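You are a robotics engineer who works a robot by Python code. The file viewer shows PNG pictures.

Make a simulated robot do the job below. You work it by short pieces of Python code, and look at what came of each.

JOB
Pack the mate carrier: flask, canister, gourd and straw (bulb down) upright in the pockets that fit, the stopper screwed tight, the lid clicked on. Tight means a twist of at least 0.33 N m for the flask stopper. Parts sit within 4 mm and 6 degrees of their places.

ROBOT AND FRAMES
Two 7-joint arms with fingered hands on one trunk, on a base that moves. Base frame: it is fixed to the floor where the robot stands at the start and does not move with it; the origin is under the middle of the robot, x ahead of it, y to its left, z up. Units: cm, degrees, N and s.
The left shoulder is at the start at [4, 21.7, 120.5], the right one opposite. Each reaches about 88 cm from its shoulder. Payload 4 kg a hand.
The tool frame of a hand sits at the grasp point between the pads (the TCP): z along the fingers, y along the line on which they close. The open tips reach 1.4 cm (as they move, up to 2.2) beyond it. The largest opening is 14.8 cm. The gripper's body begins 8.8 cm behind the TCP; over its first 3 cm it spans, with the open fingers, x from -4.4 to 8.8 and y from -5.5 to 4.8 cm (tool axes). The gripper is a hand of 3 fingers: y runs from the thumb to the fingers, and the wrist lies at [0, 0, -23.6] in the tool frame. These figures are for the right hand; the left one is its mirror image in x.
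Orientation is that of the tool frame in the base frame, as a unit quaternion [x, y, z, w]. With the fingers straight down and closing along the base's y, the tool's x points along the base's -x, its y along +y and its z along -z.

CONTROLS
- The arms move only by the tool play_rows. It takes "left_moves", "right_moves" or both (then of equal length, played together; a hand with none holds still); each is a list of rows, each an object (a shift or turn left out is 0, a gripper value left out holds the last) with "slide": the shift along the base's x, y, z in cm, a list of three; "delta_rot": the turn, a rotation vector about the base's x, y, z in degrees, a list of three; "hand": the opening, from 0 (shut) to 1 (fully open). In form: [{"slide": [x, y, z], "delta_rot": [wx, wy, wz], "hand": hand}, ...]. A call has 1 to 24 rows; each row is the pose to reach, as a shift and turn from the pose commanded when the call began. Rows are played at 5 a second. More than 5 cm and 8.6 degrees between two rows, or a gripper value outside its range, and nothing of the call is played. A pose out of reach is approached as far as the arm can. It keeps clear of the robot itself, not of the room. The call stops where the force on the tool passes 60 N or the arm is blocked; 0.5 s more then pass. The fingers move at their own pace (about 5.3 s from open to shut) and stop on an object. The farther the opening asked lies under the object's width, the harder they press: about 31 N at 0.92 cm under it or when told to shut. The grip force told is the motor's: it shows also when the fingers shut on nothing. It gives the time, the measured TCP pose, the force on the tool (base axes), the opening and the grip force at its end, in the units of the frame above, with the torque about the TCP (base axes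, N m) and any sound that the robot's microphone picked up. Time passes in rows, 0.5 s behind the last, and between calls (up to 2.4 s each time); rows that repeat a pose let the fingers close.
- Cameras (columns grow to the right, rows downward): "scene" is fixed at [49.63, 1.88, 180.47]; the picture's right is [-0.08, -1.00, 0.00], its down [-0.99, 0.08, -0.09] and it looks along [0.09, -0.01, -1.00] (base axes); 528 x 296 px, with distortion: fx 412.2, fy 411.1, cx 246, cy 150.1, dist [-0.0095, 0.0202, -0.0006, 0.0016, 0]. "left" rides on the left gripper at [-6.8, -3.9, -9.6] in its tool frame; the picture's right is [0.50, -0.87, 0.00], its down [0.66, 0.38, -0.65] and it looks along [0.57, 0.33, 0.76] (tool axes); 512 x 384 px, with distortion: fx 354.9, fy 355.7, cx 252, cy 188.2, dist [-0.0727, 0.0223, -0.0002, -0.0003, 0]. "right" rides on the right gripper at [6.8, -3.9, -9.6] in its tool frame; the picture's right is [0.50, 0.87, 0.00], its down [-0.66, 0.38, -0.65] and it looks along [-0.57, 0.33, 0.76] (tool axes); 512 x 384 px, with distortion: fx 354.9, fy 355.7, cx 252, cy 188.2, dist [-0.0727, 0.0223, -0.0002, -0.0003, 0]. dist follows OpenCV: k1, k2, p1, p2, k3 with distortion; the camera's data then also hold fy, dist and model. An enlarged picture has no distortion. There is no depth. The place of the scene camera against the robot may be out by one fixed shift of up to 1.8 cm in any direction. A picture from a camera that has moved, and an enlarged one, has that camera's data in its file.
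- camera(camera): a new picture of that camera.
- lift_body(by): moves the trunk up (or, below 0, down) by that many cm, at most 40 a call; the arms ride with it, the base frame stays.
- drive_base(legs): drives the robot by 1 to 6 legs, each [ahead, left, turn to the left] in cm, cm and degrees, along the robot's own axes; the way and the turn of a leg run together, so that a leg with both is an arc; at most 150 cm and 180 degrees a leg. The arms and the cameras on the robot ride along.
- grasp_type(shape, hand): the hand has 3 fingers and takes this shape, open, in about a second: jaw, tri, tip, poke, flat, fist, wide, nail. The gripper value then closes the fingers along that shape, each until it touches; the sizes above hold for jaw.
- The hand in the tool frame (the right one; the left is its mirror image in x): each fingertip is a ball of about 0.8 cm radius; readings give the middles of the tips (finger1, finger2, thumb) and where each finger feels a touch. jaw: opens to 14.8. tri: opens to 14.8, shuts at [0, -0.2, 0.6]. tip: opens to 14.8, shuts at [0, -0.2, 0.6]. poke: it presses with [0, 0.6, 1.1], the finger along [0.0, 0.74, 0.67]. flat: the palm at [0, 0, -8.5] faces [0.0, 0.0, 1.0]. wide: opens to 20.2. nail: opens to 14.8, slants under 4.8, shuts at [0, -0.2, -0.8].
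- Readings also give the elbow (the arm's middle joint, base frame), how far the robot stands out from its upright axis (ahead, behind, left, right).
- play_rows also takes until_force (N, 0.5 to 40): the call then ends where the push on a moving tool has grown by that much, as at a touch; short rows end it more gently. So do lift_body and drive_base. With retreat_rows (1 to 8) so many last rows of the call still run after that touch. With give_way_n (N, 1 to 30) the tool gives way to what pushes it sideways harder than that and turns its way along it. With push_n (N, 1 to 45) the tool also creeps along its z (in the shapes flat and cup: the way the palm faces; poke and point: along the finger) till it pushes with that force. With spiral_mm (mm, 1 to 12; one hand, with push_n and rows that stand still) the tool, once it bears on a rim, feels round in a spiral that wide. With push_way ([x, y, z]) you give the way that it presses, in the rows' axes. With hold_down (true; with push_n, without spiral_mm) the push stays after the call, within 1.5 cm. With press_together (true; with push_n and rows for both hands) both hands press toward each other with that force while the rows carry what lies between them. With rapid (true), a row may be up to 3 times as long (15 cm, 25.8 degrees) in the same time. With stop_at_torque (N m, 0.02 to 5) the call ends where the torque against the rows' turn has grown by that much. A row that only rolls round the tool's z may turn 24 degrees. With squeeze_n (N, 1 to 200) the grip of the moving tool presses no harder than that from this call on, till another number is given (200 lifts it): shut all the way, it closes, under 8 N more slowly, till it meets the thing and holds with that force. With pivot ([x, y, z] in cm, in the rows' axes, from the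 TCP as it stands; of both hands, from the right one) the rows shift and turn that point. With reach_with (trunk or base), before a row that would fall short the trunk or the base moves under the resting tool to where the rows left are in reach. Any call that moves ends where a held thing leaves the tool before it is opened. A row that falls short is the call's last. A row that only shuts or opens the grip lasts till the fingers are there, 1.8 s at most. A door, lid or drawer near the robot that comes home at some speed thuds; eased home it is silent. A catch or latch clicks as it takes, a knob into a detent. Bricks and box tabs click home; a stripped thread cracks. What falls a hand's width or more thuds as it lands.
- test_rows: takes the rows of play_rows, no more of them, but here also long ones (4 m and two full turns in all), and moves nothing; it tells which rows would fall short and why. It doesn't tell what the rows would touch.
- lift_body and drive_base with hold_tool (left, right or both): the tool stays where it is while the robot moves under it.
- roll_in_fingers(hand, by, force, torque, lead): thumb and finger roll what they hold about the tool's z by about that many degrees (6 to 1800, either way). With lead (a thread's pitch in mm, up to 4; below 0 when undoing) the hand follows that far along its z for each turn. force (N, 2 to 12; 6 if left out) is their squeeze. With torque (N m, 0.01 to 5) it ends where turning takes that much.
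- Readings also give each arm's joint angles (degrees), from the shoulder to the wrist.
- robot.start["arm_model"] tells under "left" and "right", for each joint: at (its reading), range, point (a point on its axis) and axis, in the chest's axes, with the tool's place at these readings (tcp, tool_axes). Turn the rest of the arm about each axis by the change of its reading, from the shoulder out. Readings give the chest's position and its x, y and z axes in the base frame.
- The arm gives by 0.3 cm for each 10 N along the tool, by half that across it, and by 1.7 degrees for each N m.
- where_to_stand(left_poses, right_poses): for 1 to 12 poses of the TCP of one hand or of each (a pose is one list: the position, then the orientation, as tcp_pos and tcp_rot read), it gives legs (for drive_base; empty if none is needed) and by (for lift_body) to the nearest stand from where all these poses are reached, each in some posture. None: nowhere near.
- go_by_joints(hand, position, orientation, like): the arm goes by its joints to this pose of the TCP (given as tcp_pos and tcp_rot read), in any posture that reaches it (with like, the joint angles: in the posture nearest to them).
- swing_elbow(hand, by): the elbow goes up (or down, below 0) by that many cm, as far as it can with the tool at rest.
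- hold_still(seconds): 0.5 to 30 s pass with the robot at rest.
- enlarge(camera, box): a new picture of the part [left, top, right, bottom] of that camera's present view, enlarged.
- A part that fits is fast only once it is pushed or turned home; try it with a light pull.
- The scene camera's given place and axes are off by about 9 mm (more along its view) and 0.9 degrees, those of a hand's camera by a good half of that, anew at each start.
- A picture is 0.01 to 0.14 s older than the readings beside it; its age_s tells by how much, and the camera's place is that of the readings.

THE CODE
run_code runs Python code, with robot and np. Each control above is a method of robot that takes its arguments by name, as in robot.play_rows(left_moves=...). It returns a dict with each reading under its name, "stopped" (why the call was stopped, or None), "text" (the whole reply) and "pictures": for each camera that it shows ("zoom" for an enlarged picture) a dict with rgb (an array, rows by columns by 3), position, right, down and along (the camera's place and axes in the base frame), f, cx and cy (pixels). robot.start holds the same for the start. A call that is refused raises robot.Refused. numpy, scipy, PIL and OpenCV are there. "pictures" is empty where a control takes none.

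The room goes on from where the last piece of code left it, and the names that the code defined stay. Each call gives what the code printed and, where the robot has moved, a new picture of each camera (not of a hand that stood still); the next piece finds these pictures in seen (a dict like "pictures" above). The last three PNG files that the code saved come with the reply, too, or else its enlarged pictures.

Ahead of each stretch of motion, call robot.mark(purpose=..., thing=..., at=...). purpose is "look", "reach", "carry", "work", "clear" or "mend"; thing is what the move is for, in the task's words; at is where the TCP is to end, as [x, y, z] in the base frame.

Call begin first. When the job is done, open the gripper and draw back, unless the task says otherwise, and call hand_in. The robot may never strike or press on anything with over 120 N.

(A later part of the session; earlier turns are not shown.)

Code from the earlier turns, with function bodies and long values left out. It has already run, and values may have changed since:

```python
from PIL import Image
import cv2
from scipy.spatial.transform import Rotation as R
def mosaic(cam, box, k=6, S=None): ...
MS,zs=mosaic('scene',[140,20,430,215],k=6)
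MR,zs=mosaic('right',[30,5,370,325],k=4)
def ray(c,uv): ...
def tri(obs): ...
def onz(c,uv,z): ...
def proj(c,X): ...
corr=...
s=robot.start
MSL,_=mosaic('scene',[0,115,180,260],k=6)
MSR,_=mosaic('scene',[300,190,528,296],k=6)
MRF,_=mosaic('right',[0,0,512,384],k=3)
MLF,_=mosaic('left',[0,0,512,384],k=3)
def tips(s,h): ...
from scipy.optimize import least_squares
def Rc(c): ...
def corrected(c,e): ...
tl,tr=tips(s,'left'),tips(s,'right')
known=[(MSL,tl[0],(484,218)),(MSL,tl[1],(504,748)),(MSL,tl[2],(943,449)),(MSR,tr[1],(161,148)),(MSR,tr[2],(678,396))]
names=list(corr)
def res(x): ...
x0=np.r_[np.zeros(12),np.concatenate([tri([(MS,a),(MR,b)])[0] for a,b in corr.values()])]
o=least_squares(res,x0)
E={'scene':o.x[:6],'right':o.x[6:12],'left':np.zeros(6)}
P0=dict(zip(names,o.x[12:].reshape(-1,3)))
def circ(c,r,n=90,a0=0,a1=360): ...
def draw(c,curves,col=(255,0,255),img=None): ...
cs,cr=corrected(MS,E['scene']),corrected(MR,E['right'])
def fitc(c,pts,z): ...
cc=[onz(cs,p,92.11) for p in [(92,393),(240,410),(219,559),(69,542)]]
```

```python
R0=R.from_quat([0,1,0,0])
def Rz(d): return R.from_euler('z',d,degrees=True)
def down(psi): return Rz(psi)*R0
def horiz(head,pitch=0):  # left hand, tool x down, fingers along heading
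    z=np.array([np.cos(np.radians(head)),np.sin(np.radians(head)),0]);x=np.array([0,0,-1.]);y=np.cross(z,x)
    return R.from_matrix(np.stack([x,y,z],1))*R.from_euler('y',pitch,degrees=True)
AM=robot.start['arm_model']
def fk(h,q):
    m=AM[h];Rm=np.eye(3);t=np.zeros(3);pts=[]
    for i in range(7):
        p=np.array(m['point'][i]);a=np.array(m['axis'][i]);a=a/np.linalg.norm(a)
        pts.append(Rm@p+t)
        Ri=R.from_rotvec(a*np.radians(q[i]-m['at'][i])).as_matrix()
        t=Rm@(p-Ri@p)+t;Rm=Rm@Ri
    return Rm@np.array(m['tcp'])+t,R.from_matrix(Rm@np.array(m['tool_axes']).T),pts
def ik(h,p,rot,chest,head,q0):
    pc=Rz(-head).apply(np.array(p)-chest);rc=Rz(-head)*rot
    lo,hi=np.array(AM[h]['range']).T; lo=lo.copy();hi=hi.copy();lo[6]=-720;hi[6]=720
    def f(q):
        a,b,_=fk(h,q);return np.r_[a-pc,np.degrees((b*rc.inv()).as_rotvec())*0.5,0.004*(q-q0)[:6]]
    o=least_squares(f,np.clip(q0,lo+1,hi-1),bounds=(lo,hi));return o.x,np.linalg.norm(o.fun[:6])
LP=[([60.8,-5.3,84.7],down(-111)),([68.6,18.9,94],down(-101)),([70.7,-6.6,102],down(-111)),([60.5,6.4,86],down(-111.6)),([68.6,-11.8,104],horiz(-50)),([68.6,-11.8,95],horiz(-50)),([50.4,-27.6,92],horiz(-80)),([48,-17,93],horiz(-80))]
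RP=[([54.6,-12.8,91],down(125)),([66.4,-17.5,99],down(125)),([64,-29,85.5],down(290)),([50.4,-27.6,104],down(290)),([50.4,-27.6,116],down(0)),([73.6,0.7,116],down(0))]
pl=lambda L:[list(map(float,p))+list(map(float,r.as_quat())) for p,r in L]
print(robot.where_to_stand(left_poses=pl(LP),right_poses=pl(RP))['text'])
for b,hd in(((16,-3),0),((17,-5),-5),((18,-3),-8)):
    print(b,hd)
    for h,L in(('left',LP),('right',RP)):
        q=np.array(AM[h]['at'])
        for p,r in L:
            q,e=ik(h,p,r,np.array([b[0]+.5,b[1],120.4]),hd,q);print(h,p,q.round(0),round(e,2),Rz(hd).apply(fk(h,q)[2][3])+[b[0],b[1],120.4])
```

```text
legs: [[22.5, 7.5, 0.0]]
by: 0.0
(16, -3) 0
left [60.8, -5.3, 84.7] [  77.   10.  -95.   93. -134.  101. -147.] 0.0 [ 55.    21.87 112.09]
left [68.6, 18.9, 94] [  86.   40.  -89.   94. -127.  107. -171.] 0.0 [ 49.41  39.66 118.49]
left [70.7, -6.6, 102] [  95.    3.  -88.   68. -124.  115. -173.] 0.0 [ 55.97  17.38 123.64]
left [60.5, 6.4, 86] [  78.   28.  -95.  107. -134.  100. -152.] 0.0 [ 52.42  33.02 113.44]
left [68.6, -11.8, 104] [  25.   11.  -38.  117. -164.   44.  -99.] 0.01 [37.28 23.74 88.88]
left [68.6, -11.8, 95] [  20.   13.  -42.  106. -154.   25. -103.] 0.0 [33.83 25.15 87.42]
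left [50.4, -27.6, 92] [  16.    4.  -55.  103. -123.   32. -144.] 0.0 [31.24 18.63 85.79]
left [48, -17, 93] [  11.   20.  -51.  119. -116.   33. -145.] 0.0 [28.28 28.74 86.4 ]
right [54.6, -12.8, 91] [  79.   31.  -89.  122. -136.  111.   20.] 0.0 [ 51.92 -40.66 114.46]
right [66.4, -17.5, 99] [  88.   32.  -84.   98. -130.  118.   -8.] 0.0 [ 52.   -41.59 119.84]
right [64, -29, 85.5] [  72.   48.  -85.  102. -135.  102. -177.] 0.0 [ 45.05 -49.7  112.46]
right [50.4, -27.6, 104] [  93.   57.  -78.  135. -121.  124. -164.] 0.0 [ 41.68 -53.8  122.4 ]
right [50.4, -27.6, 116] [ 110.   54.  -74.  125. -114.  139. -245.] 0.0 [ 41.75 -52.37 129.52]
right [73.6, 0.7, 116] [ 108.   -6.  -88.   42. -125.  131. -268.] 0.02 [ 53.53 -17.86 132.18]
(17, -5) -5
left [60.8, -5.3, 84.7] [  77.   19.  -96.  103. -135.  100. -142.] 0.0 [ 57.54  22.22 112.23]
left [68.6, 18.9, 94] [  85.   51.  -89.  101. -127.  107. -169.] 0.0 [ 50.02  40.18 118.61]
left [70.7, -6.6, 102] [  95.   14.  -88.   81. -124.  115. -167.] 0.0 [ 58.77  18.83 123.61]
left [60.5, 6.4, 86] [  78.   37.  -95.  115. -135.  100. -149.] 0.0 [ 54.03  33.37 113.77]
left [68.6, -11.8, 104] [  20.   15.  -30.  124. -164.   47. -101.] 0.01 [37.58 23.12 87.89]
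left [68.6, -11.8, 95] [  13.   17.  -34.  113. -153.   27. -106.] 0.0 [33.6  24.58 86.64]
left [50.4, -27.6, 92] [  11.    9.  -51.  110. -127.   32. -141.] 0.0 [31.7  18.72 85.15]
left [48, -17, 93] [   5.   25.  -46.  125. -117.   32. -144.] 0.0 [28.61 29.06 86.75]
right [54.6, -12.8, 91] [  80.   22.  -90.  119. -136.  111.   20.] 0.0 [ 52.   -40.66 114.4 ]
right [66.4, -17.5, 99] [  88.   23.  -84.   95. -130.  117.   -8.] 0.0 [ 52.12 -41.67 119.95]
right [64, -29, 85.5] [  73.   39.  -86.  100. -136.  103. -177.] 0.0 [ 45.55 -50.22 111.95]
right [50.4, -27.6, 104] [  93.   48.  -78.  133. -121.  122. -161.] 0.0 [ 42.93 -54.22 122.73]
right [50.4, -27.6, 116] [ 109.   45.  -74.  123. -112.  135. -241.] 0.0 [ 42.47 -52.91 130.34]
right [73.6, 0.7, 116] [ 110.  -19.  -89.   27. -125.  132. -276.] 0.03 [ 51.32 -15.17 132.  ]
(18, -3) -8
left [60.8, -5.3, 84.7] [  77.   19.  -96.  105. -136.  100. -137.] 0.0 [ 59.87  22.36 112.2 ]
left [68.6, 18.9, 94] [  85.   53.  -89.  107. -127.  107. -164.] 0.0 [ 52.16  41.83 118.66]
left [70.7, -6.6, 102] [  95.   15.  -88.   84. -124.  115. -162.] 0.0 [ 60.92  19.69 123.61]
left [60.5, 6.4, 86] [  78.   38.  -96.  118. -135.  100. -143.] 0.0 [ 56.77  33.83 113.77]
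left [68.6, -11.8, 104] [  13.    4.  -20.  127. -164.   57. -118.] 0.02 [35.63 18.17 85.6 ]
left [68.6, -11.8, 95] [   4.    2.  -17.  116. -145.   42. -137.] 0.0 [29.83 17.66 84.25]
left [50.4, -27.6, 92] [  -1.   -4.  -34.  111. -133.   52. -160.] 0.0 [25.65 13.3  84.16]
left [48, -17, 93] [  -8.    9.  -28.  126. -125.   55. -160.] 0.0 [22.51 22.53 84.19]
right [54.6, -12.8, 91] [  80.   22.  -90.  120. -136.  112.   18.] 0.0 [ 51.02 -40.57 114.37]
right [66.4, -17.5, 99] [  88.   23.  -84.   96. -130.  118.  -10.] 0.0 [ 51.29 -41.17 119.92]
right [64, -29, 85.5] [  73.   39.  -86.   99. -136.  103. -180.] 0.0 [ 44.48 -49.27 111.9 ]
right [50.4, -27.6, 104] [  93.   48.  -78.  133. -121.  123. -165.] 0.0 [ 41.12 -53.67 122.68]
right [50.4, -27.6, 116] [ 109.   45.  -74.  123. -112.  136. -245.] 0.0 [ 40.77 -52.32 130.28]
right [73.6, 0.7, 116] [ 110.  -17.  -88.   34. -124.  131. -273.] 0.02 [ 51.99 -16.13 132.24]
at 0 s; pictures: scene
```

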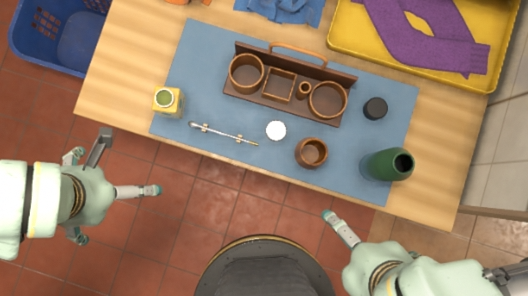

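```python
LOG=[]
S=robot.start
def show(r,hs=('left','right')):
    global S
    S=r;LOG.append(r)
    print('t',r.get('t'),'stopped:',r['stopped'])
    for h in hs:
        if h+'_tcp_pos' not in r: continue
        rot=R.from_quat(r[h+'_tcp_rot'])
        print(h,'pos',r[h+'_tcp_pos'],'zyx',(rot*R0.inv()).as_euler('zyx',degrees=True),'F',r[h+'_ft_force'],'T',r[h+'_wrist_torque'],'open',r[h+'_opening'],'grip',r[h+'_grip_force'])
        print('   tips',r[h+'_fingertips'],'q',r[h+'_joint angles'],'elbow',r[h+'_elbow'])
    std=('t:','left_tcp','right_tcp','left_ft','right_ft','left_wr','right_wr','left_open','right_open','left_grip','right_grip','left_shape','right_shape','left_fingertips','right_fingertips','left_joint','right_joint','left_elbow','right_elbow','stands out','chest axes','trunk travel')
    for l in r['text'].split('\n'):
        if not l.startswith(std): print('  |',l)
    return r
robot.mark(purpose='reach',thing='gourd',at=[52.8,-18.2,117.8])
r=show(robot.drive_base(legs=[[19,0.8,-7]]))
print(r['text'])
```

```text
t 5.2 stopped: stopped in leg 1: the robot was blocked (the scanner: something stands in an arm's way); the commanded pose is now the measured one
left pos [60.17, 22.44, 114.14] zyx [-3.32  0.11  0.  ] F [-0.4, 1.0, 0.1] T [-0.02, 0.03, 0.0] open 14.76 grip 0.0
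   tips [[-7.18, 4.11, 0.58], [7.11, 4.06, 0.55], [0.0, -8.17, 0.64]] q [111.6, 44.9, -89.9, 97.1, -119.4, 129.5, -82.5] elbow [42.79, 43.57, 130.84]
right pos [44.97, -15.94, 117.87] zyx [-3.67  0.23  0.01] F [0.1, 0.4, 1.0] T [-0.01, 0.01, 0.02] open 14.79 grip 0.1
   tips [[7.07, 4.11, 0.54], [-7.09, 4.13, 0.59], [-0.04, -8.15, 0.57]] q [109.9, 34.8, -71.2, 119.3, -110.7, 135.7, 131.1] elbow [40.95, -42.26, 132.19]
  | robot x, y, heading: [10.16, 0.19, -3.2]
  | chest position: [10.59, 0.12, 120.44]
  | stops so far: 1
  | stopped in leg 1: the robot was blocked (the scanner: something stands in an arm's way); the commanded pose is now the measured one
t: 5.2
left_tcp_pos: [60.17, 22.44, 114.14]
left_tcp_rot: [0.029, 1.0, 0.0, -0.001]
left_ft_force: [-0.4, 1.0, 0.1]
left_wrist_torque: [-0.02, 0.03, 0.0]
left_opening: 14.76
left_grip_force: 0.0
left_shape: jaw
left_fingertips: [[-7.18, 4.11, 0.58], [7.11, 4.06, 0.55], [0.0, -8.17, 0.64]]
left_joint angles: [111.6, 44.9, -89.9, 97.1, -119.4, 129.5, -82.5]
left_elbow: [42.79, 43.57, 130.84]
right_tcp_pos: [44.97, -15.94, 117.87]
right_tcp_rot: [0.032, 0.999, 0.0, -0.002]
right_ft_force: [0.1, 0.4, 1.0]
right_wrist_torque: [-0.01, 0.01, 0.02]
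right_opening: 14.79
right_grip_force: 0.1
right_shape: jaw
right_fingertips: [[7.07, 4.11, 0.54], [-7.09, 4.13, 0.59], [-0.04, -8.15, 0.57]]
right_joint angles: [109.9, 34.8, -71.2, 119.3, -110.7, 135.7, 131.1]
right_elbow: [40.95, -42.26, 132.19]
trunk travel left (down, up): [-37.5, 13.0]
robot x, y, heading: [10.16, 0.19, -3.2]
stands out: [58.1, 27.6, 52.1, 47.2]
chest position: [10.59, 0.12, 120.44]
chest axes: [[0.9982, -0.0599, -0.0044], [0.0599, 0.9982, -0.0004], [0.0044, 0.0001, 1.0]]
stops so far: 1
stopped in leg 1: the robot was blocked (the scanner: something stands in an arm's way); the commanded pose is now the measured one
at 5 s; pictures: scene, right, left
```

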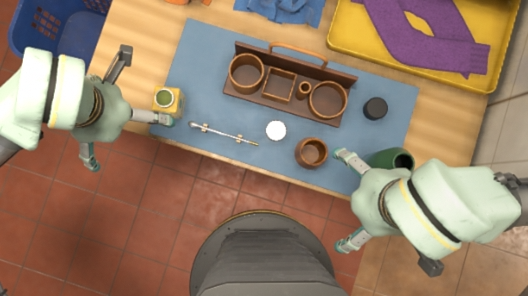

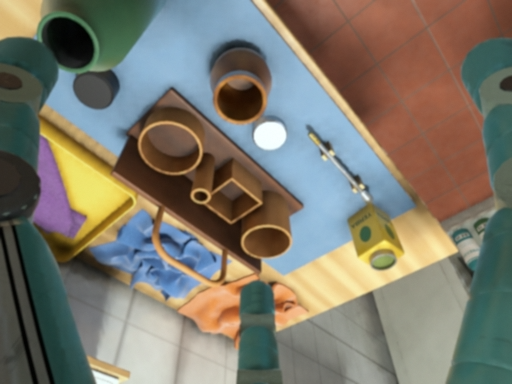

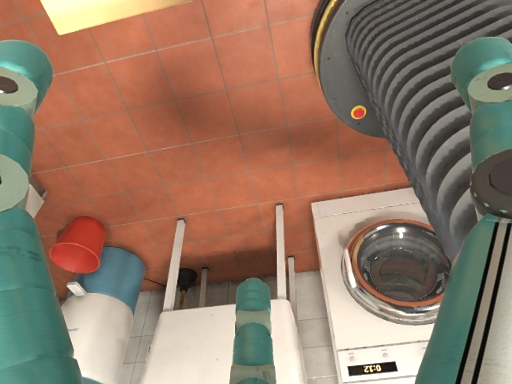

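```python
S1=r
MS1,_=mosaic('scene',[0,0,528,296],k=3)
Image.fromarray(MS1['rgb']).save('ms1.png')
MR1,_=mosaic('right',[0,0,512,384],k=3)
Image.fromarray(MR1['rgb']).save('mr1.png')
ML1,_=mosaic('left',[0,0,512,384],k=3)
Image.fromarray(ML1['rgb']).save('ml1.png')
nn=np.array([0.931,-0.365,0]);uu=np.array([0.365,0.931,0])
c=corrected(MSR,E['scene'])
for p,z in(((455,120),0),((400,310),0),((972,2),83),((905,255),83),((945,135),83),((945,90),83),((1360,192),100),((1360,130),100)):
    X=onz(c,p,z);print(p,X,X@nn,X@uu)
for h in('left','right'): X=np.array(r[h+'_elbow']);print(h,X@nn,X@uu)
```

```text
(455, 120) [ 33.69 -51.93   0.  ] 50.32316303523697 -36.04718940481347
(400, 310) [ 20.47 -46.6    0.  ] 36.06642194891627 -35.9158807013001
(972, 2) [ 43.4  -48.03  83.  ] 57.93362229325399 -28.877948648367752
(905, 255) [ 33.81 -44.26  83.  ] 47.634310410285075 -28.860384387634273
(945, 135) [ 38.31 -46.36  83.  ] 52.592127210013786 -29.175287497120003
(945, 90) [ 40.06 -46.57  83.  ] 54.28857592676194 -28.733761713802302
(1360, 192) [ 37.22 -51.1  100.  ] 53.30280405028004 -33.99355434522922
(1360, 130) [ 39.19 -51.37 100.  ] 55.23392779569222 -33.52067523581125
left 23.934440000000002 56.18202
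right 53.549350000000004 -24.397309999999997
at 5 s; pictures: ms1.png, mr1.png, ml1.png
```

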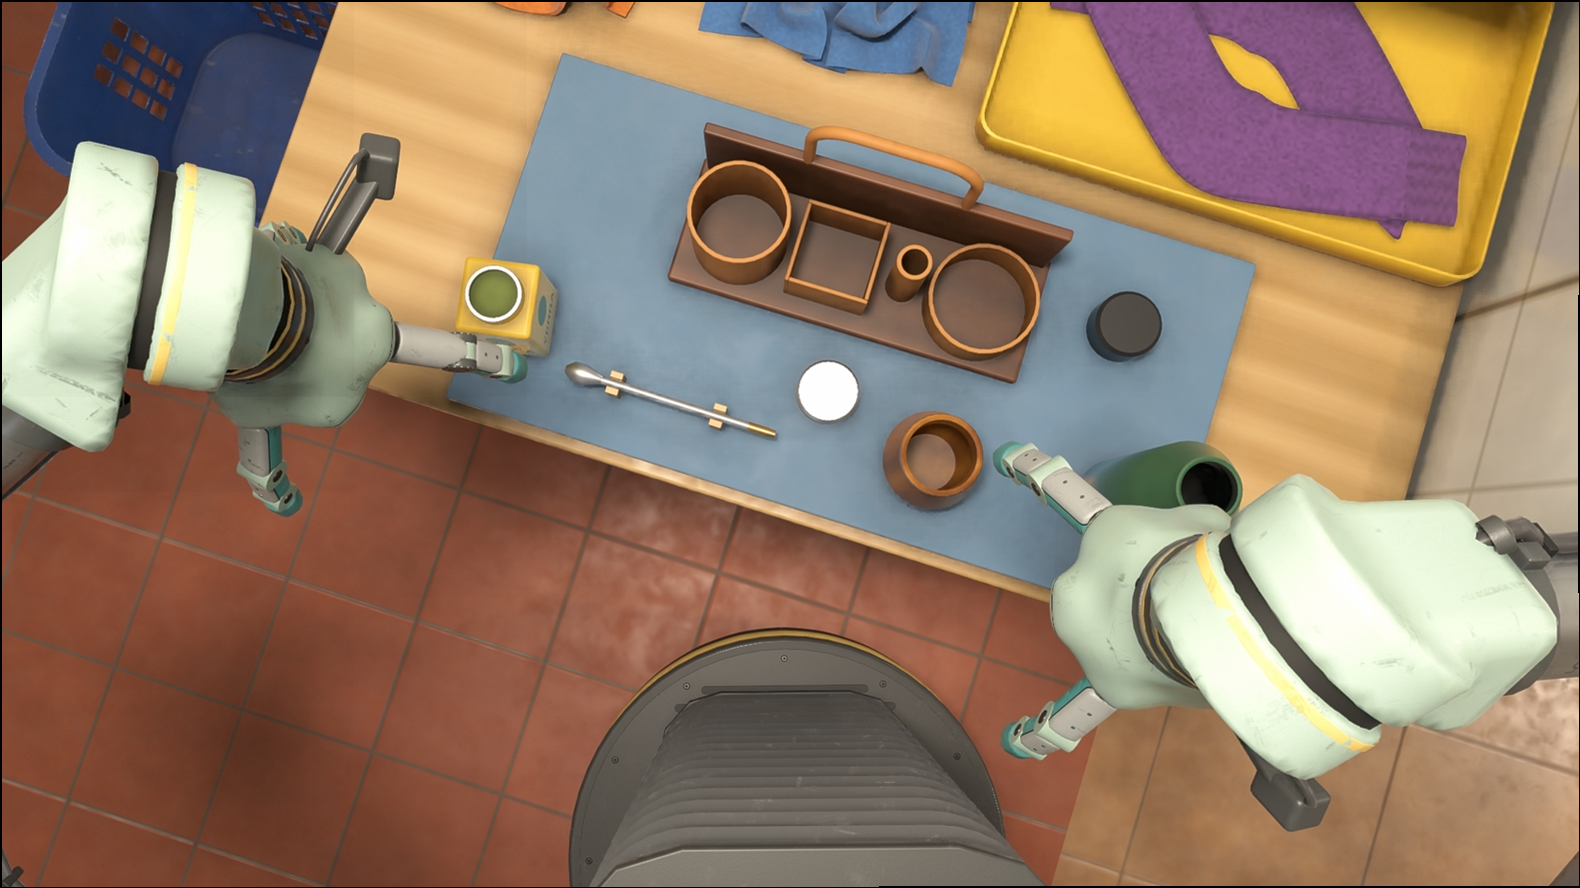

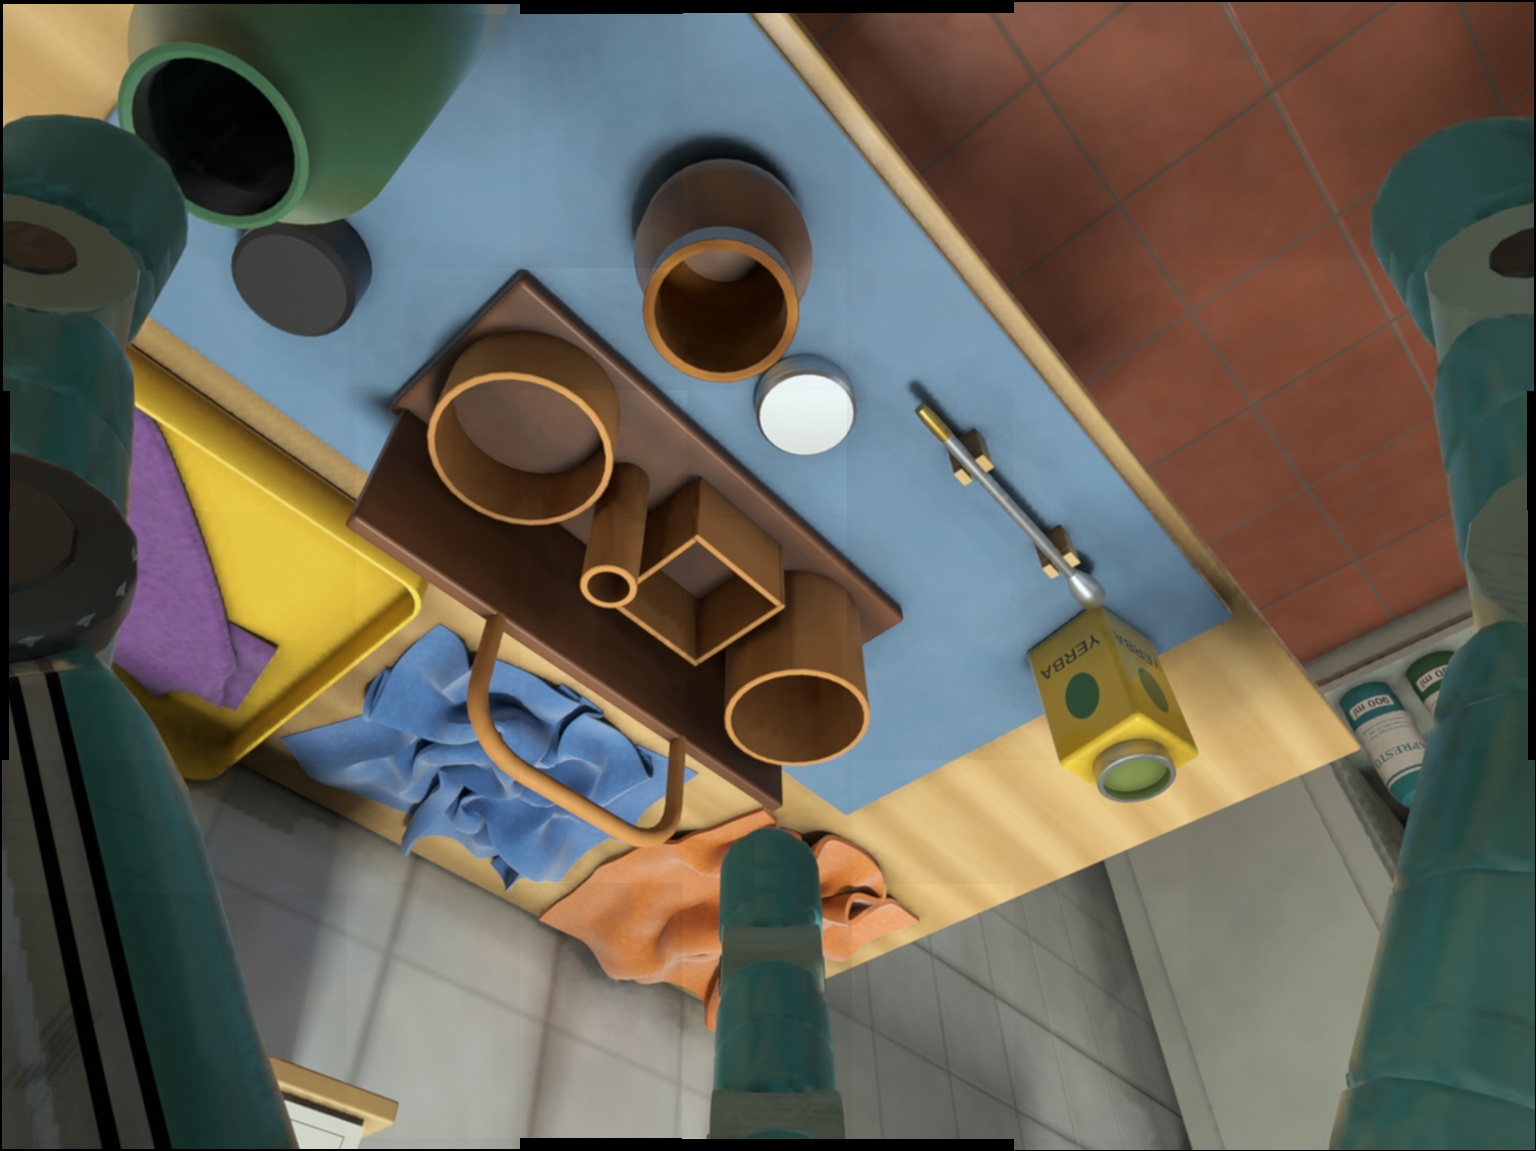

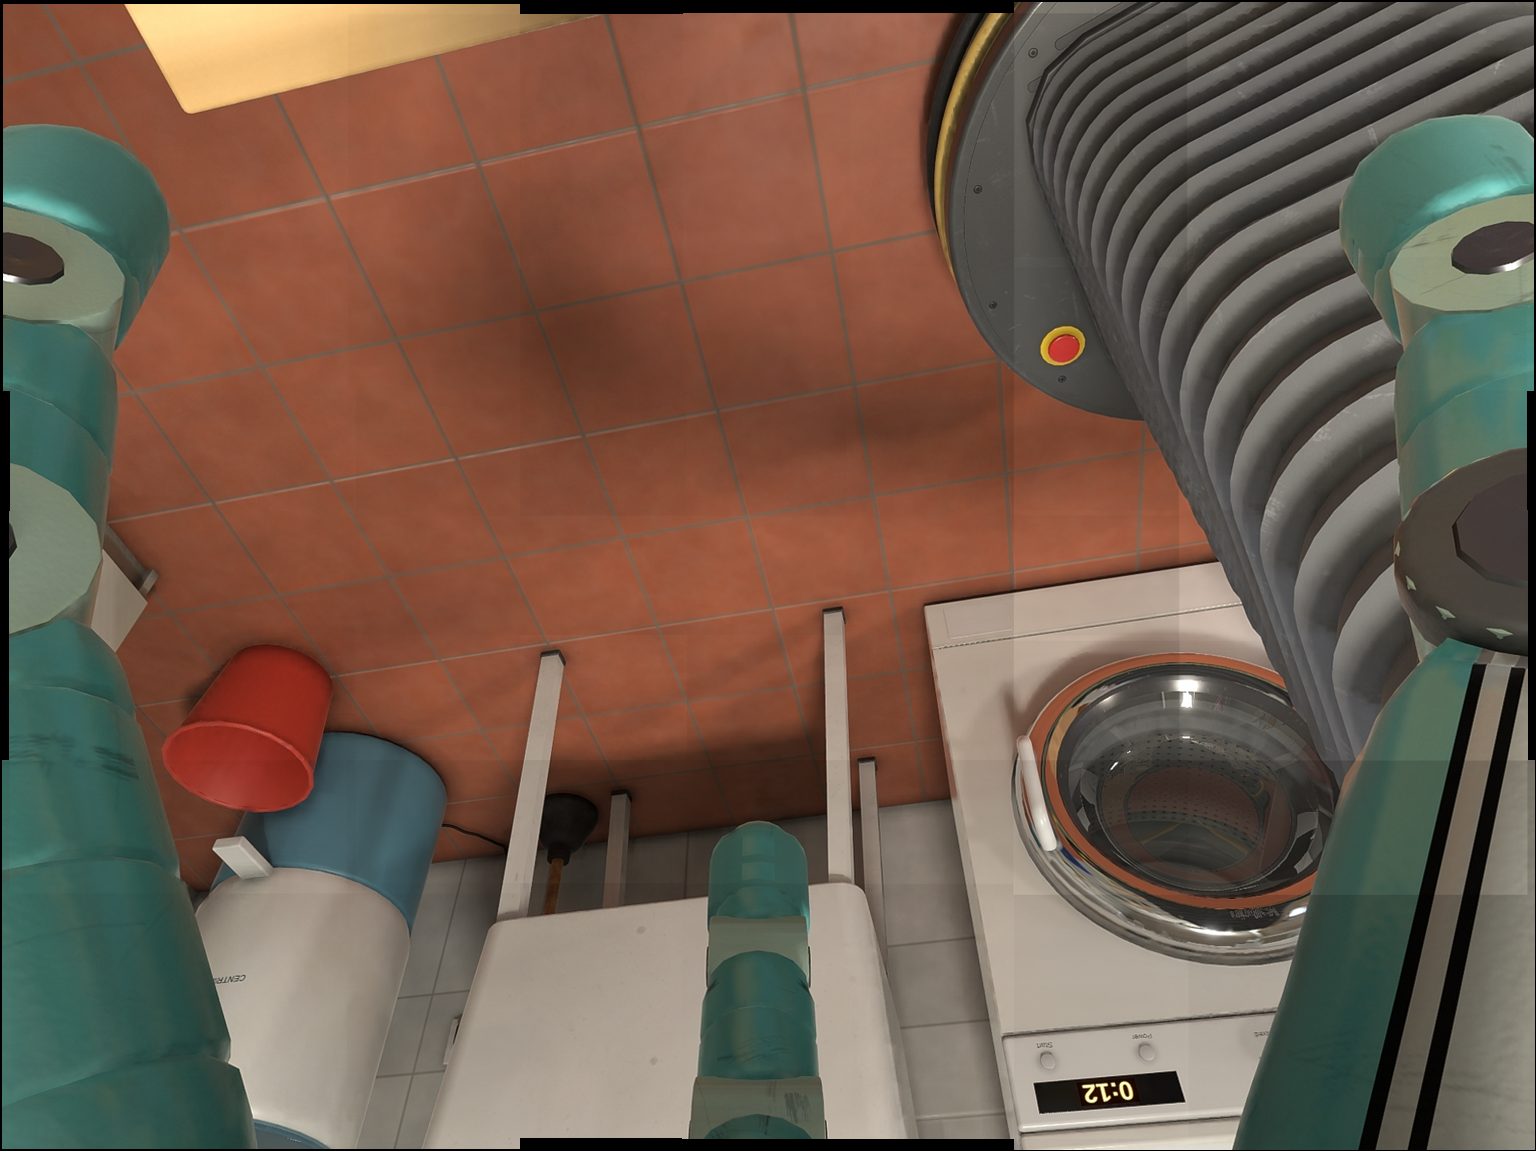

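```python
from scipy.ndimage import map_coordinates, gaussian_filter1d
def sq(c,h,yaw,n=12,m=0.85):
    t=np.linspace(-m,m,n);P=[];N=[]
    for k in range(4):
        a=np.radians(yaw+90*k);d=np.array([np.cos(a),np.sin(a),0]);e=np.array([-d[1],d[0],0])
        P.append(np.array(c)+h*d+np.outer(t*h,e));N.append(np.tile(d,(n,1)))
    return np.concatenate(P),np.concatenate(N)
def ci(c,r,n=48):
    a=np.linspace(0,2*np.pi,n,endpoint=False);N=np.stack([np.cos(a),np.sin(a),0*a],1);return np.array(c)+r*N,N
# params: x,y,z,rin,rout,(yaw)
F={'pF':[73.58,0.66,92.11,3.55,3.85],'pG':[66.44,-17.53,88.32,3.9,4.2],'pS':[68.6,-11.77,92.88,1.0,1.3],
   'pC':[70.72,-6.61,89.5,2.9,3.2,-21.3],'gourd':[54.6,-12.76,91.35,2.6,2.98],'lid':[60.79,-5.34,84.75,2.28],
   'can':[68.57,18.89,93.25,1.8,2.05],'flask':[50.3,-27.6,102.6,1.78,2.09],'stop':[64.07,-29.0,86.1,2.3]}
CH={'flask':(0,1,0),'lid':(1,0,0),'can':(0,0,1),'stop':(1,0,0)}
def curves(k,p):
    if k.startswith('pC'): return [(*sq(p[:3],p[3],p[5]),1),(*sq(p[:3],p[4],p[5]),-1)]
    if len(p)==4: return [(*ci(p[:3],p[3]),-1)]
    if k.startswith('flask'): return [(*ci(p[:3],p[3]),1)]
    n=24 if k.startswith('pS') else 48
    return [(*ci(p[:3],p[3],n),1),(*ci(p[:3],p[4],n),-1)]
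def findedges(c,k,p,wcm,thr=2.5):
    ch=CH.get(k.rstrip('0123456789'),(1,0,0))
    cache=c.setdefault('_g',{})
    if ch not in cache: cache[ch]=cv2.GaussianBlur((c['rgb'].astype(np.float32)@np.array(ch,np.float32)),(0,0),1.0)
    g=cache[ch];H,W=g.shape;out=[]
    for j,(P,N,pol) in enumerate(curves(k,p)):
        z=(P-c['position'])@c['along']
        if z.min()<2: continue
        a=proj(c,P);T=np.cross([0,0,1],N);t=proj(c,P+0.01*T)-a;t/=np.linalg.norm(t,axis=1)[:,None]
        n=np.stack([-t[:,1],t[:,0]],1);n*=np.sign(((proj(c,P+0.01*N)-a)*n).sum(1))[:,None]
        w=max(3,wcm*c['f']/z.mean());ss=np.arange(-w,w+.01,.25)
        Q=a[:,None]+ss[None,:,None]*n[:,None]
        ok=(Q[...,0].min(1)>16)&(Q[...,0].max(1)<W-16)&(Q[...,1].min(1)>16)&(Q[...,1].max(1)<H-16)
        pr=map_coordinates(g,[Q[...,1],Q[...,0]],order=1,mode='nearest')
        d=gaussian_filter1d(pr,3,axis=1,order=1,mode='nearest')*4*pol
        i=d.argmax(1);m=d.max(1);ok&=(m>(thr if not k.startswith('stop') else 0.8))&(i>4)&(i<len(ss)-5)
        idx=np.where(ok)[0]
        if len(idx)>=6: out.append((k,j,idx,Q[idx,i[idx]],n[idx]))
    return out
V=[]
def addview(cam,c,feats,grp=None):
    c.setdefault('_g',{})
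    V.append(dict(cam=cam,c=c,feats=list(feats),e=np.zeros(6)));return V[-1]
def vc(v,E_=None,e=None):
    return corrected(v['c'],(E if E_ is None else E_)[v['cam']]+(v['e'] if e is None else e))
allf=list(F)
addview('scene',MS,allf);addview('right',MR,[k for k in allf if k not in('flask','stop')]);addview('right',MR1,allf)
t1l,t1r=tips(S1,'left'),tips(S1,'right')
known+=[(MS1,t1l[2],(512,367)),(MS1,t1l[1],(286,500)),(MS1,t1r[1],(1009,459)),(MS1,t1r[0],(1018,741))]
def BA(ws=(0.2,0.12,0.08),verbose=True):
    global E
    ks=list(F);cams=['scene','right','left']
    for w in ws:
        obs=[[o for k in v['feats'] for o in findedges(vc(v),k,F[k],w)] for v in V]
        def unpack(x):
            E_={c:x[6*i:6*i+6] for i,c in enumerate(cams)};i=18
            ev=x[i:i+6*len(V)].reshape(-1,6);i+=6*len(V);F_={}
            for k in ks:F_[k]=x[i:i+len(F[k])];i+=len(F[k])
            return E_,ev,F_
        x0=np.concatenate([E[c] for c in cams]+[v['e'] for v in V]+[F[k] for k in ks])
        def res(x,rep=False):
            E_,ev,F_=unpack(x);cu={k:curves(k,F_[k]) for k in ks};r=[]
            for v,e,ob in zip(V,ev,obs):
                c=vc(v,E_,e);rr=[]
                for k,j,idx,q,n in ob:
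                    d=((proj(c,cu[k][j][0][idx])-q)*n).sum(1)/c['f']/(0.0004 if v['cam']=='scene' else 0.001)
                    r.append(np.sign(d)*np.sqrt(np.log1p(d*d))*0.5);rr.append(d)
                if rep and rr: print(v['cam'],len(np.concatenate(rr)),round(np.median(np.abs(np.concatenate(rr))),2),e)
                r.append(e/(np.array([.06,.06,.06,.13,.13,.13]) if v['cam']!='scene' else 1e-3))
            for c,X,uv in known: r.append((proj(corrected(c,E_['scene']),X)[0]-uv)/c['f']/0.002)
            r.append(E_['scene']/[1.3,1.3,1.3,.55,.55,.55])
            for c in cams[1:]: r.append(E_[c]/0.3)
            r.append((x-x0)[18+6*len(V):]/3)
            for fn in EXTRA: r.append(np.atleast_1d(fn(E_,F_)))
            return np.concatenate(r)
        o=least_squares(res,x0,max_nfev=25)
        E,ev,F_=unpack(o.x)
        for v,e in zip(V,ev): v['e']=e
        F.update(F_)
    if verbose:
        res(o.x,True);print(E)
        sd=unpack(np.sqrt(np.diag(np.linalg.inv(o.jac.T@o.jac))))[2]
        for k in ks: print(k,F[k],'sd',sd[k][:3])
EXTRA=[]
BA()
def overlay(v,name,ks=None,extra=[],crop=None):
    c=vc(v);cv=[np.r_[P,P[:1]] for k in (v['feats'] if ks is None else ks) for P,_,_ in curves(k,F[k])]
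    im=draw(c,cv);im=draw(c,extra,(0,255,0),im)
    if crop: im=im[crop[1]:crop[3],crop[0]:crop[2]]
    Image.fromarray(im).save(name)
overlay(V[2],'o2.png')
```

```text
scene 672 0.23 [-0. -0.  0. -0. -0.  0.]
right 550 0.19 [-0.03 -0.03 -0.02  0.04 -0.05 -0.02]
right 623 0.24 [0.02 0.02 0.01 0.   0.06 0.03]
{'scene': array([ 0.49,  1.05, -0.78, -0.29, -0.73, -0.08]), 'right': array([-0.35, -0.12, -0.4 ,  0.25,  0.07,  0.06]), 'left': array([-0.,  0., -0.,  0., -0.,  0.])}
pF [73.54  0.71 92.17  3.53  3.84] sd [0.17 0.08 0.4 ]
pG [ 66.42 -17.45  88.41   3.93   4.24] sd [0.16 0.13 0.41]
pS [ 68.63 -11.77  92.72   0.98   1.3 ] sd [0.15 0.1  0.39]
pC [ 70.69  -6.55  89.36   2.95   3.24 -21.36] sd [0.17 0.1  0.4 ]
gourd [ 54.54 -12.69  91.44   2.58   2.99] sd [0.11 0.1  0.38]
lid [60.7  -5.29 84.77  2.31] sd [0.14 0.1  0.42]
can [68.54 18.94 93.29  1.79  2.05] sd [0.15 0.11 0.4 ]
flask [ 50.31 -27.4  103.31   1.78   2.09] sd [0.09 0.15 0.34]
stop [ 64.03 -28.98  86.19   2.3 ] sd [0.17 0.18 0.43]
at 5 s; pictures: o2.png
```

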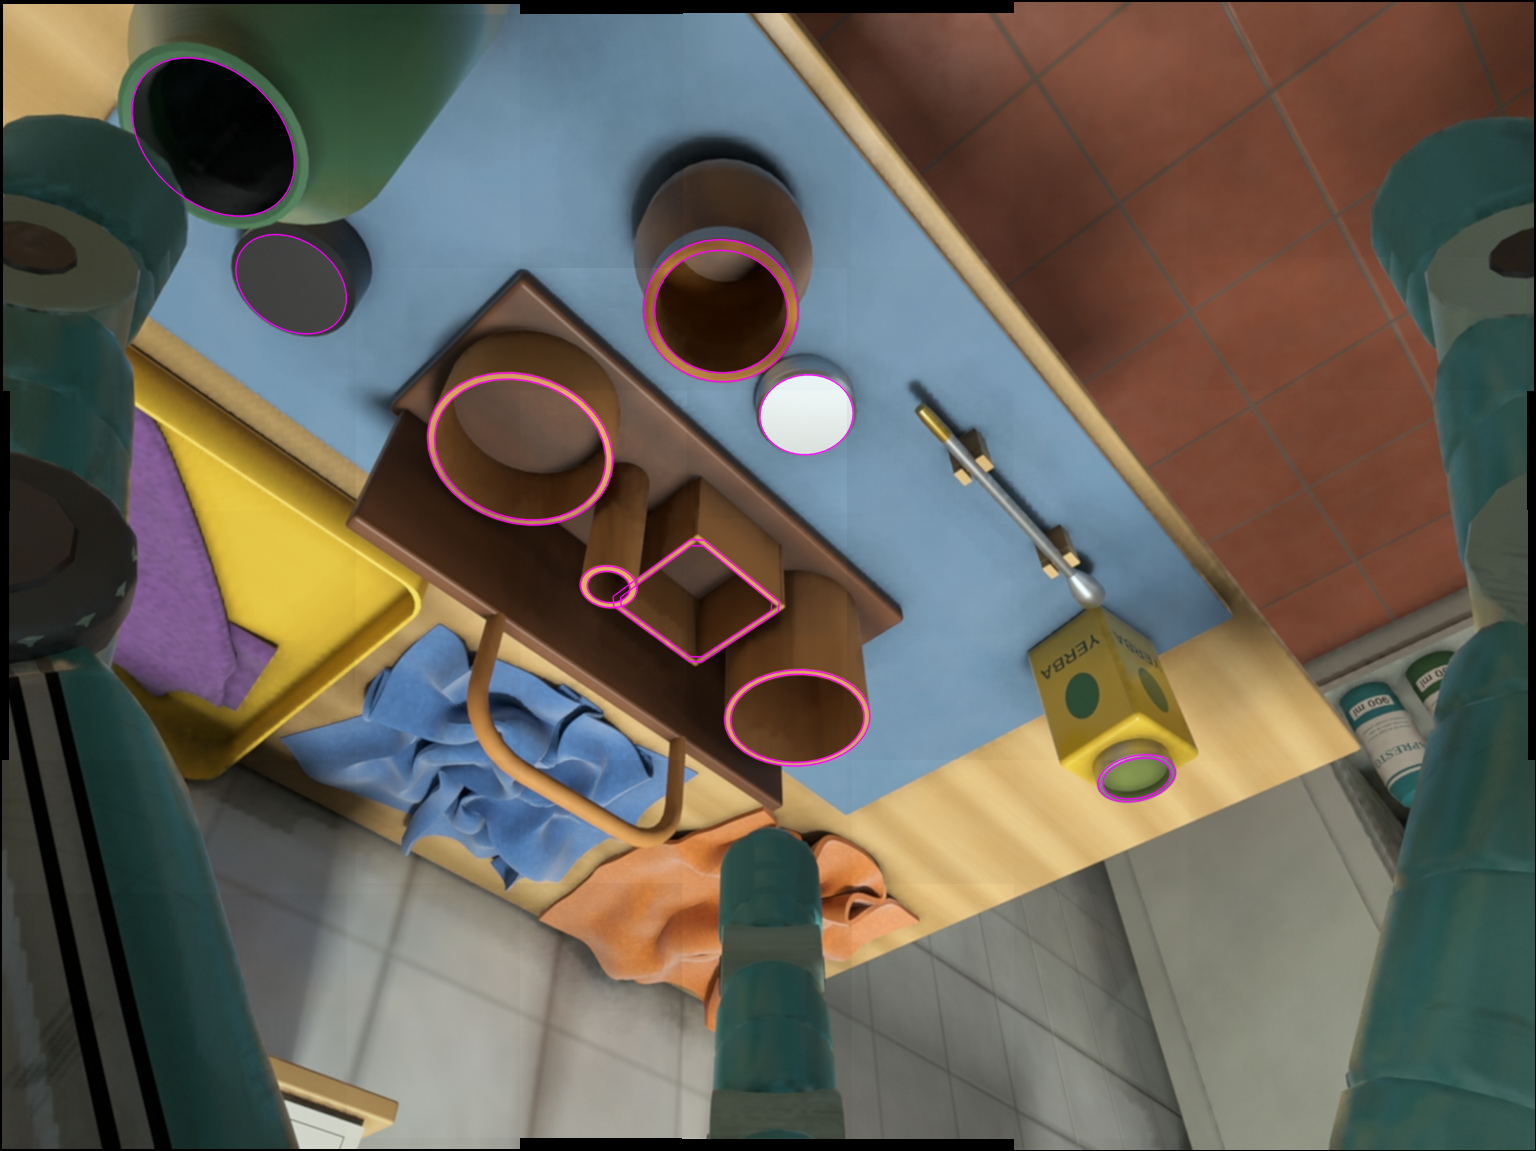

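```python
from scipy.spatial.transform import Slerp
from scipy.interpolate import BSpline
def pose(h,r=None):
    r=S if r is None else r
    return np.array(r[h+'_tcp_pos'],float),R.from_quat(r[h+'_tcp_rot'])
def ease(n,a=0.25,b=0.3):
    t=np.linspace(0,1,401);v=np.minimum(1,np.minimum((t+0.03)/a,(1.03-t)/b));s_=np.r_[0,np.cumsum((v[1:]+v[:-1])/2)];s_/=s_[-1]
    return np.interp(np.arange(1,n+1)/n,t,s_)
def curve(ctrl,ss):
    ctrl=np.array(ctrl,float);m=len(ctrl);k=min(2,m-1)
    kn=np.r_[[0]*k,np.linspace(0,1,m-k+1),[1]*k];P=BSpline(kn,ctrl,k)(np.linspace(0,1,400))
    L=np.r_[0,np.cumsum(np.linalg.norm(np.diff(P,axis=0),axis=1))]+np.linspace(0,1e-9,400)
    return np.stack([np.interp(ss*L[-1],L,P[:,i]) for i in range(3)],1)
def path(h,ctrl,rots,n,op=None,rwin=(0,1),start=None,owin=0):
    p0,r0=pose(h) if start is None else start
    ss=ease(n);P=curve([p0]+list(ctrl),ss)
    if not isinstance(rots,list): rots=[rots]
    rl=[r0]+rots;ang=np.r_[0,np.cumsum([(b*a.inv()).magnitude()+1e-9 for a,b in zip(rl,rl[1:])])]
    Rs=Slerp(ang/ang[-1],R.concatenate(rl))(np.clip((ss-rwin[0])/(rwin[1]-rwin[0]),0,1))
    return [(P[i],Rs[i],op if ss[i]>=owin else None) for i in range(n)]
def rows(h,pl,base=None):
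    p0,r0=pose(h) if base is None else base;out=[]
    for p,r_,op in pl:
        d=dict(slide=[float(x) for x in np.array(p)-p0],delta_rot=[float(x) for x in np.degrees((r_*r0.inv()).as_rotvec())])
        if op is not None:d['hand']=float(np.clip(op/14.8,0,1))
        out.append(d)
    return out
def play(left=None,right=None,**kw):
    a={};hs=[]
    if left is not None:a['left_moves']=rows('left',left);hs.append('left')
    if right is not None:a['right_moves']=rows('right',right);hs.append('right')
    return show(robot.play_rows(**a,**kw),hs)
def test(left=None,right=None):
    a={}
    if left is not None:a['left_moves']=rows('left',left)
    if right is not None:a['right_moves']=rows('right',right)
    print(robot.test_rows(**a)['text'])
def steps(pl): return max(np.linalg.norm(a[0]-b[0]) for a,b in zip(pl,pl[1:])),max(np.degrees((a[1]*b[1].inv()).magnitude()) for a,b in zip(pl,pl[1:]))
g=F['gourd']
pl=path('right',[[g[0]-1,g[1],115],[g[0],g[1],95.5]],down(5),14,op=9.0)
print(steps(pl));test(right=pl)
robot.mark(purpose='reach',thing='gourd',at=[54.5,-12.7,91.0])
r=play(right=pl)
X=np.array(r['right_elbow']);print('elbow n,u',X@nn,X@uu)
```

```text
(np.float64(2.378986718310927), np.float64(0.792446118621678))
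every row is in reach
right fingertips at the last pose, as now bent (base frame): [[46.9, -9.2, 94.9], [61.0, -7.9, 94.9], [55.1, -20.8, 94.9]]
t 9.2 stopped: None
right pos [54.36, -12.63, 95.54] zyx [ 5.27 -0.01 -0.11] F [0.4, -0.6, 0.5] T [-0.02, 0.0, 0.0] open 9.03 grip 0.0
   tips [[4.54, 2.61, 0.64], [-4.56, 2.55, 0.61], [0.01, -5.28, 0.59]] q [85.9, 29.6, -86.6, 111.0, -130.2, 113.1, 125.5] elbow [44.81, -38.97, 118.36]
  | right joints allow a turn about the tool's z of: [70.0, -310.0]
  | robot x, y, heading: [10.16, 0.19, -3.2]
  | chest position: [10.63, 0.13, 120.44]
  | stops so far: 1
elbow n,u 55.94216 -19.92542
at 9 s; pictures: scene, right
```

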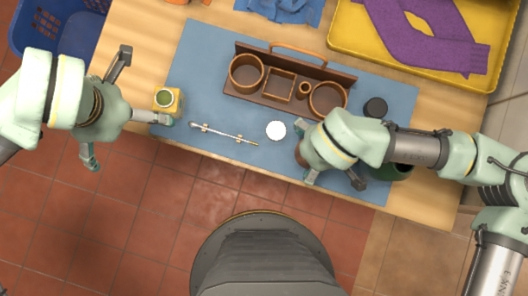

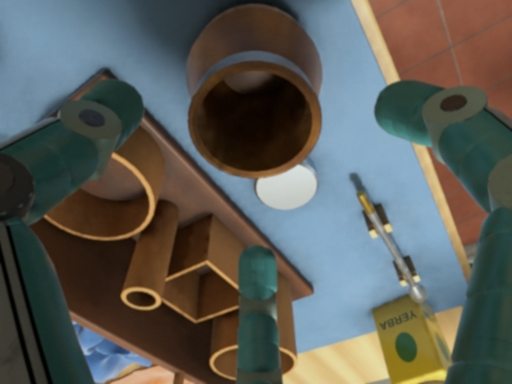

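```python
def shot(cam,k=3):
    m,_=mosaic(cam,[0,0,512,384] if cam!='scene' else [0,0,528,296],k=k);m['S']=S;return m
MR2=shot('right')
v=addview('right',MR2,['gourd','pS','pC','lid','pG'])
BA()
overlay(v,'o.png')
```

```text
scene 672 0.23 [-0. -0.  0. -0. -0.  0.]
right 550 0.18 [-0.04 -0.01 -0.01  0.02 -0.03 -0.02]
right 623 0.24 [ 0.02  0.04  0.   -0.01  0.09  0.03]
right 305 0.31 [ 0.   -0.03 -0.    0.03 -0.04 -0.  ]
{'scene': array([ 0.53,  1.08, -0.77, -0.27, -0.76, -0.08]), 'right': array([-0.34, -0.12, -0.42,  0.2 ,  0.07,  0.06]), 'left': array([-0., -0., -0., -0.,  0.,  0.])}
pF [73.51  0.73 92.31  3.52  3.84] sd [0.12 0.08 0.25]
pG [ 66.41 -17.41  88.54   3.92   4.23] sd [0.12 0.09 0.25]
pS [ 68.62 -11.74  92.84   0.98   1.3 ] sd [0.11 0.08 0.24]
pC [ 70.67  -6.53  89.5    2.95   3.24 -21.38] sd [0.12 0.08 0.25]
gourd [ 54.55 -12.66  91.55   2.58   2.98] sd [0.09 0.08 0.24]
lid [60.69 -5.27 84.92  2.3 ] sd [0.11 0.08 0.26]
can [68.52 18.93 93.43  1.78  2.05] sd [0.11 0.09 0.25]
flask [ 50.32 -27.36 103.38   1.78   2.09] sd [0.08 0.11 0.23]
stop [ 64.03 -28.91  86.31   2.29] sd [0.13 0.11 0.27]
at 9 s; pictures: o.png
```

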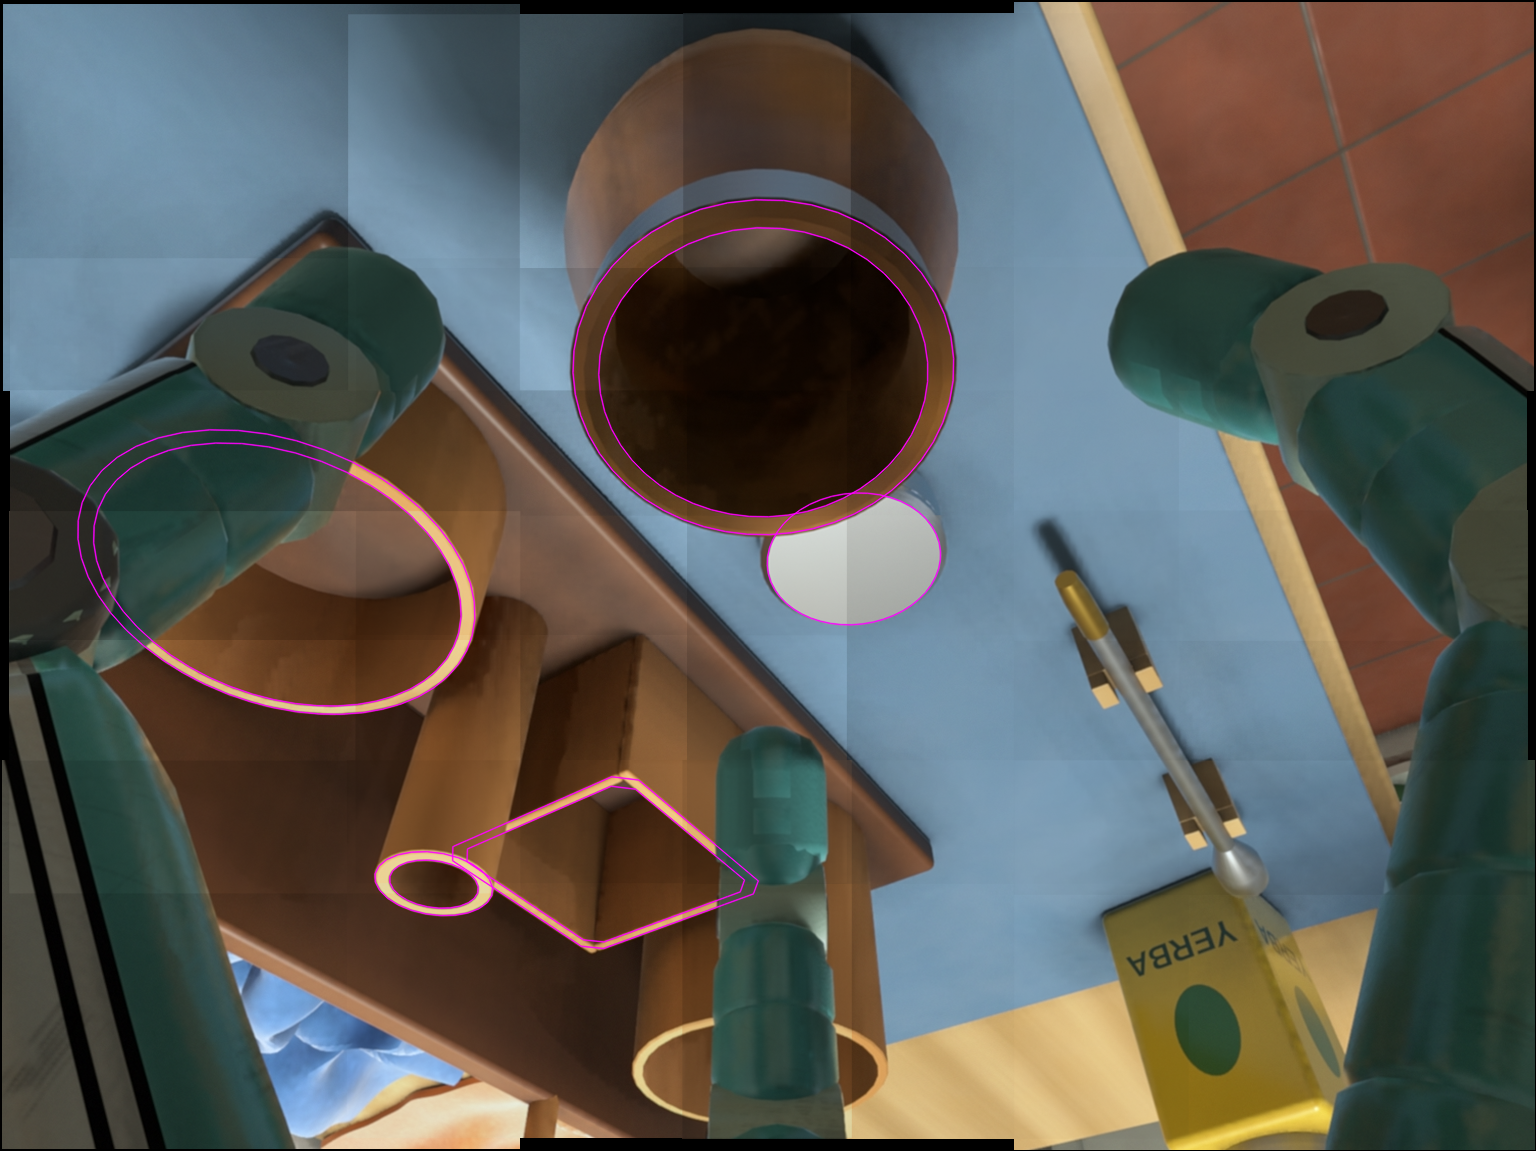

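```python
g=F['gourd'];T=np.array([g[0],g[1],91.1])
pl=path('right',[[g[0],g[1],94],T],down(5),6,op=7.4)
pl+=[(T,down(5),0)]*3
r=play(right=pl,squeeze_n=14)
MR3=shot('right')
v3=dict(cam='right',c=MR3,feats=['gourd','pS','pC','pG'],e=np.zeros(6))
overlay(v3,'o.png')
```

```text
t 12.4 stopped: None
right pos [54.55, -12.61, 91.11] zyx [ 5.27 -0.01 -0.11] F [-0.2, -0.8, 0.1] T [0.01, 0.0, 0.01] open 5.29 grip 13.8
   tips [[2.91, 1.7, 0.64], [-2.96, 1.74, 0.59], [0.08, -3.38, 0.65]] q [81.1, 29.5, -88.5, 109.8, -133.7, 109.4, 126.4] elbow [44.69, -39.08, 115.36]
  | left_mean force: [-0.21, 0.23, 0.25]
  | right_mean force: [0.17, -0.12, -0.09]
  | right_touch: [[2.49, 1.44, 0.56], [-2.52, 1.53, 0.38], [-0.11, -2.85, 0.5]]
  | right joints allow a turn about the tool's z of: [70.0, -310.0]
  | robot x, y, heading: [10.16, 0.19, -3.2]
  | chest position: [10.64, 0.13, 120.44]
  | stops so far: 1
at 12 s; pictures: scene, right, o.png
```

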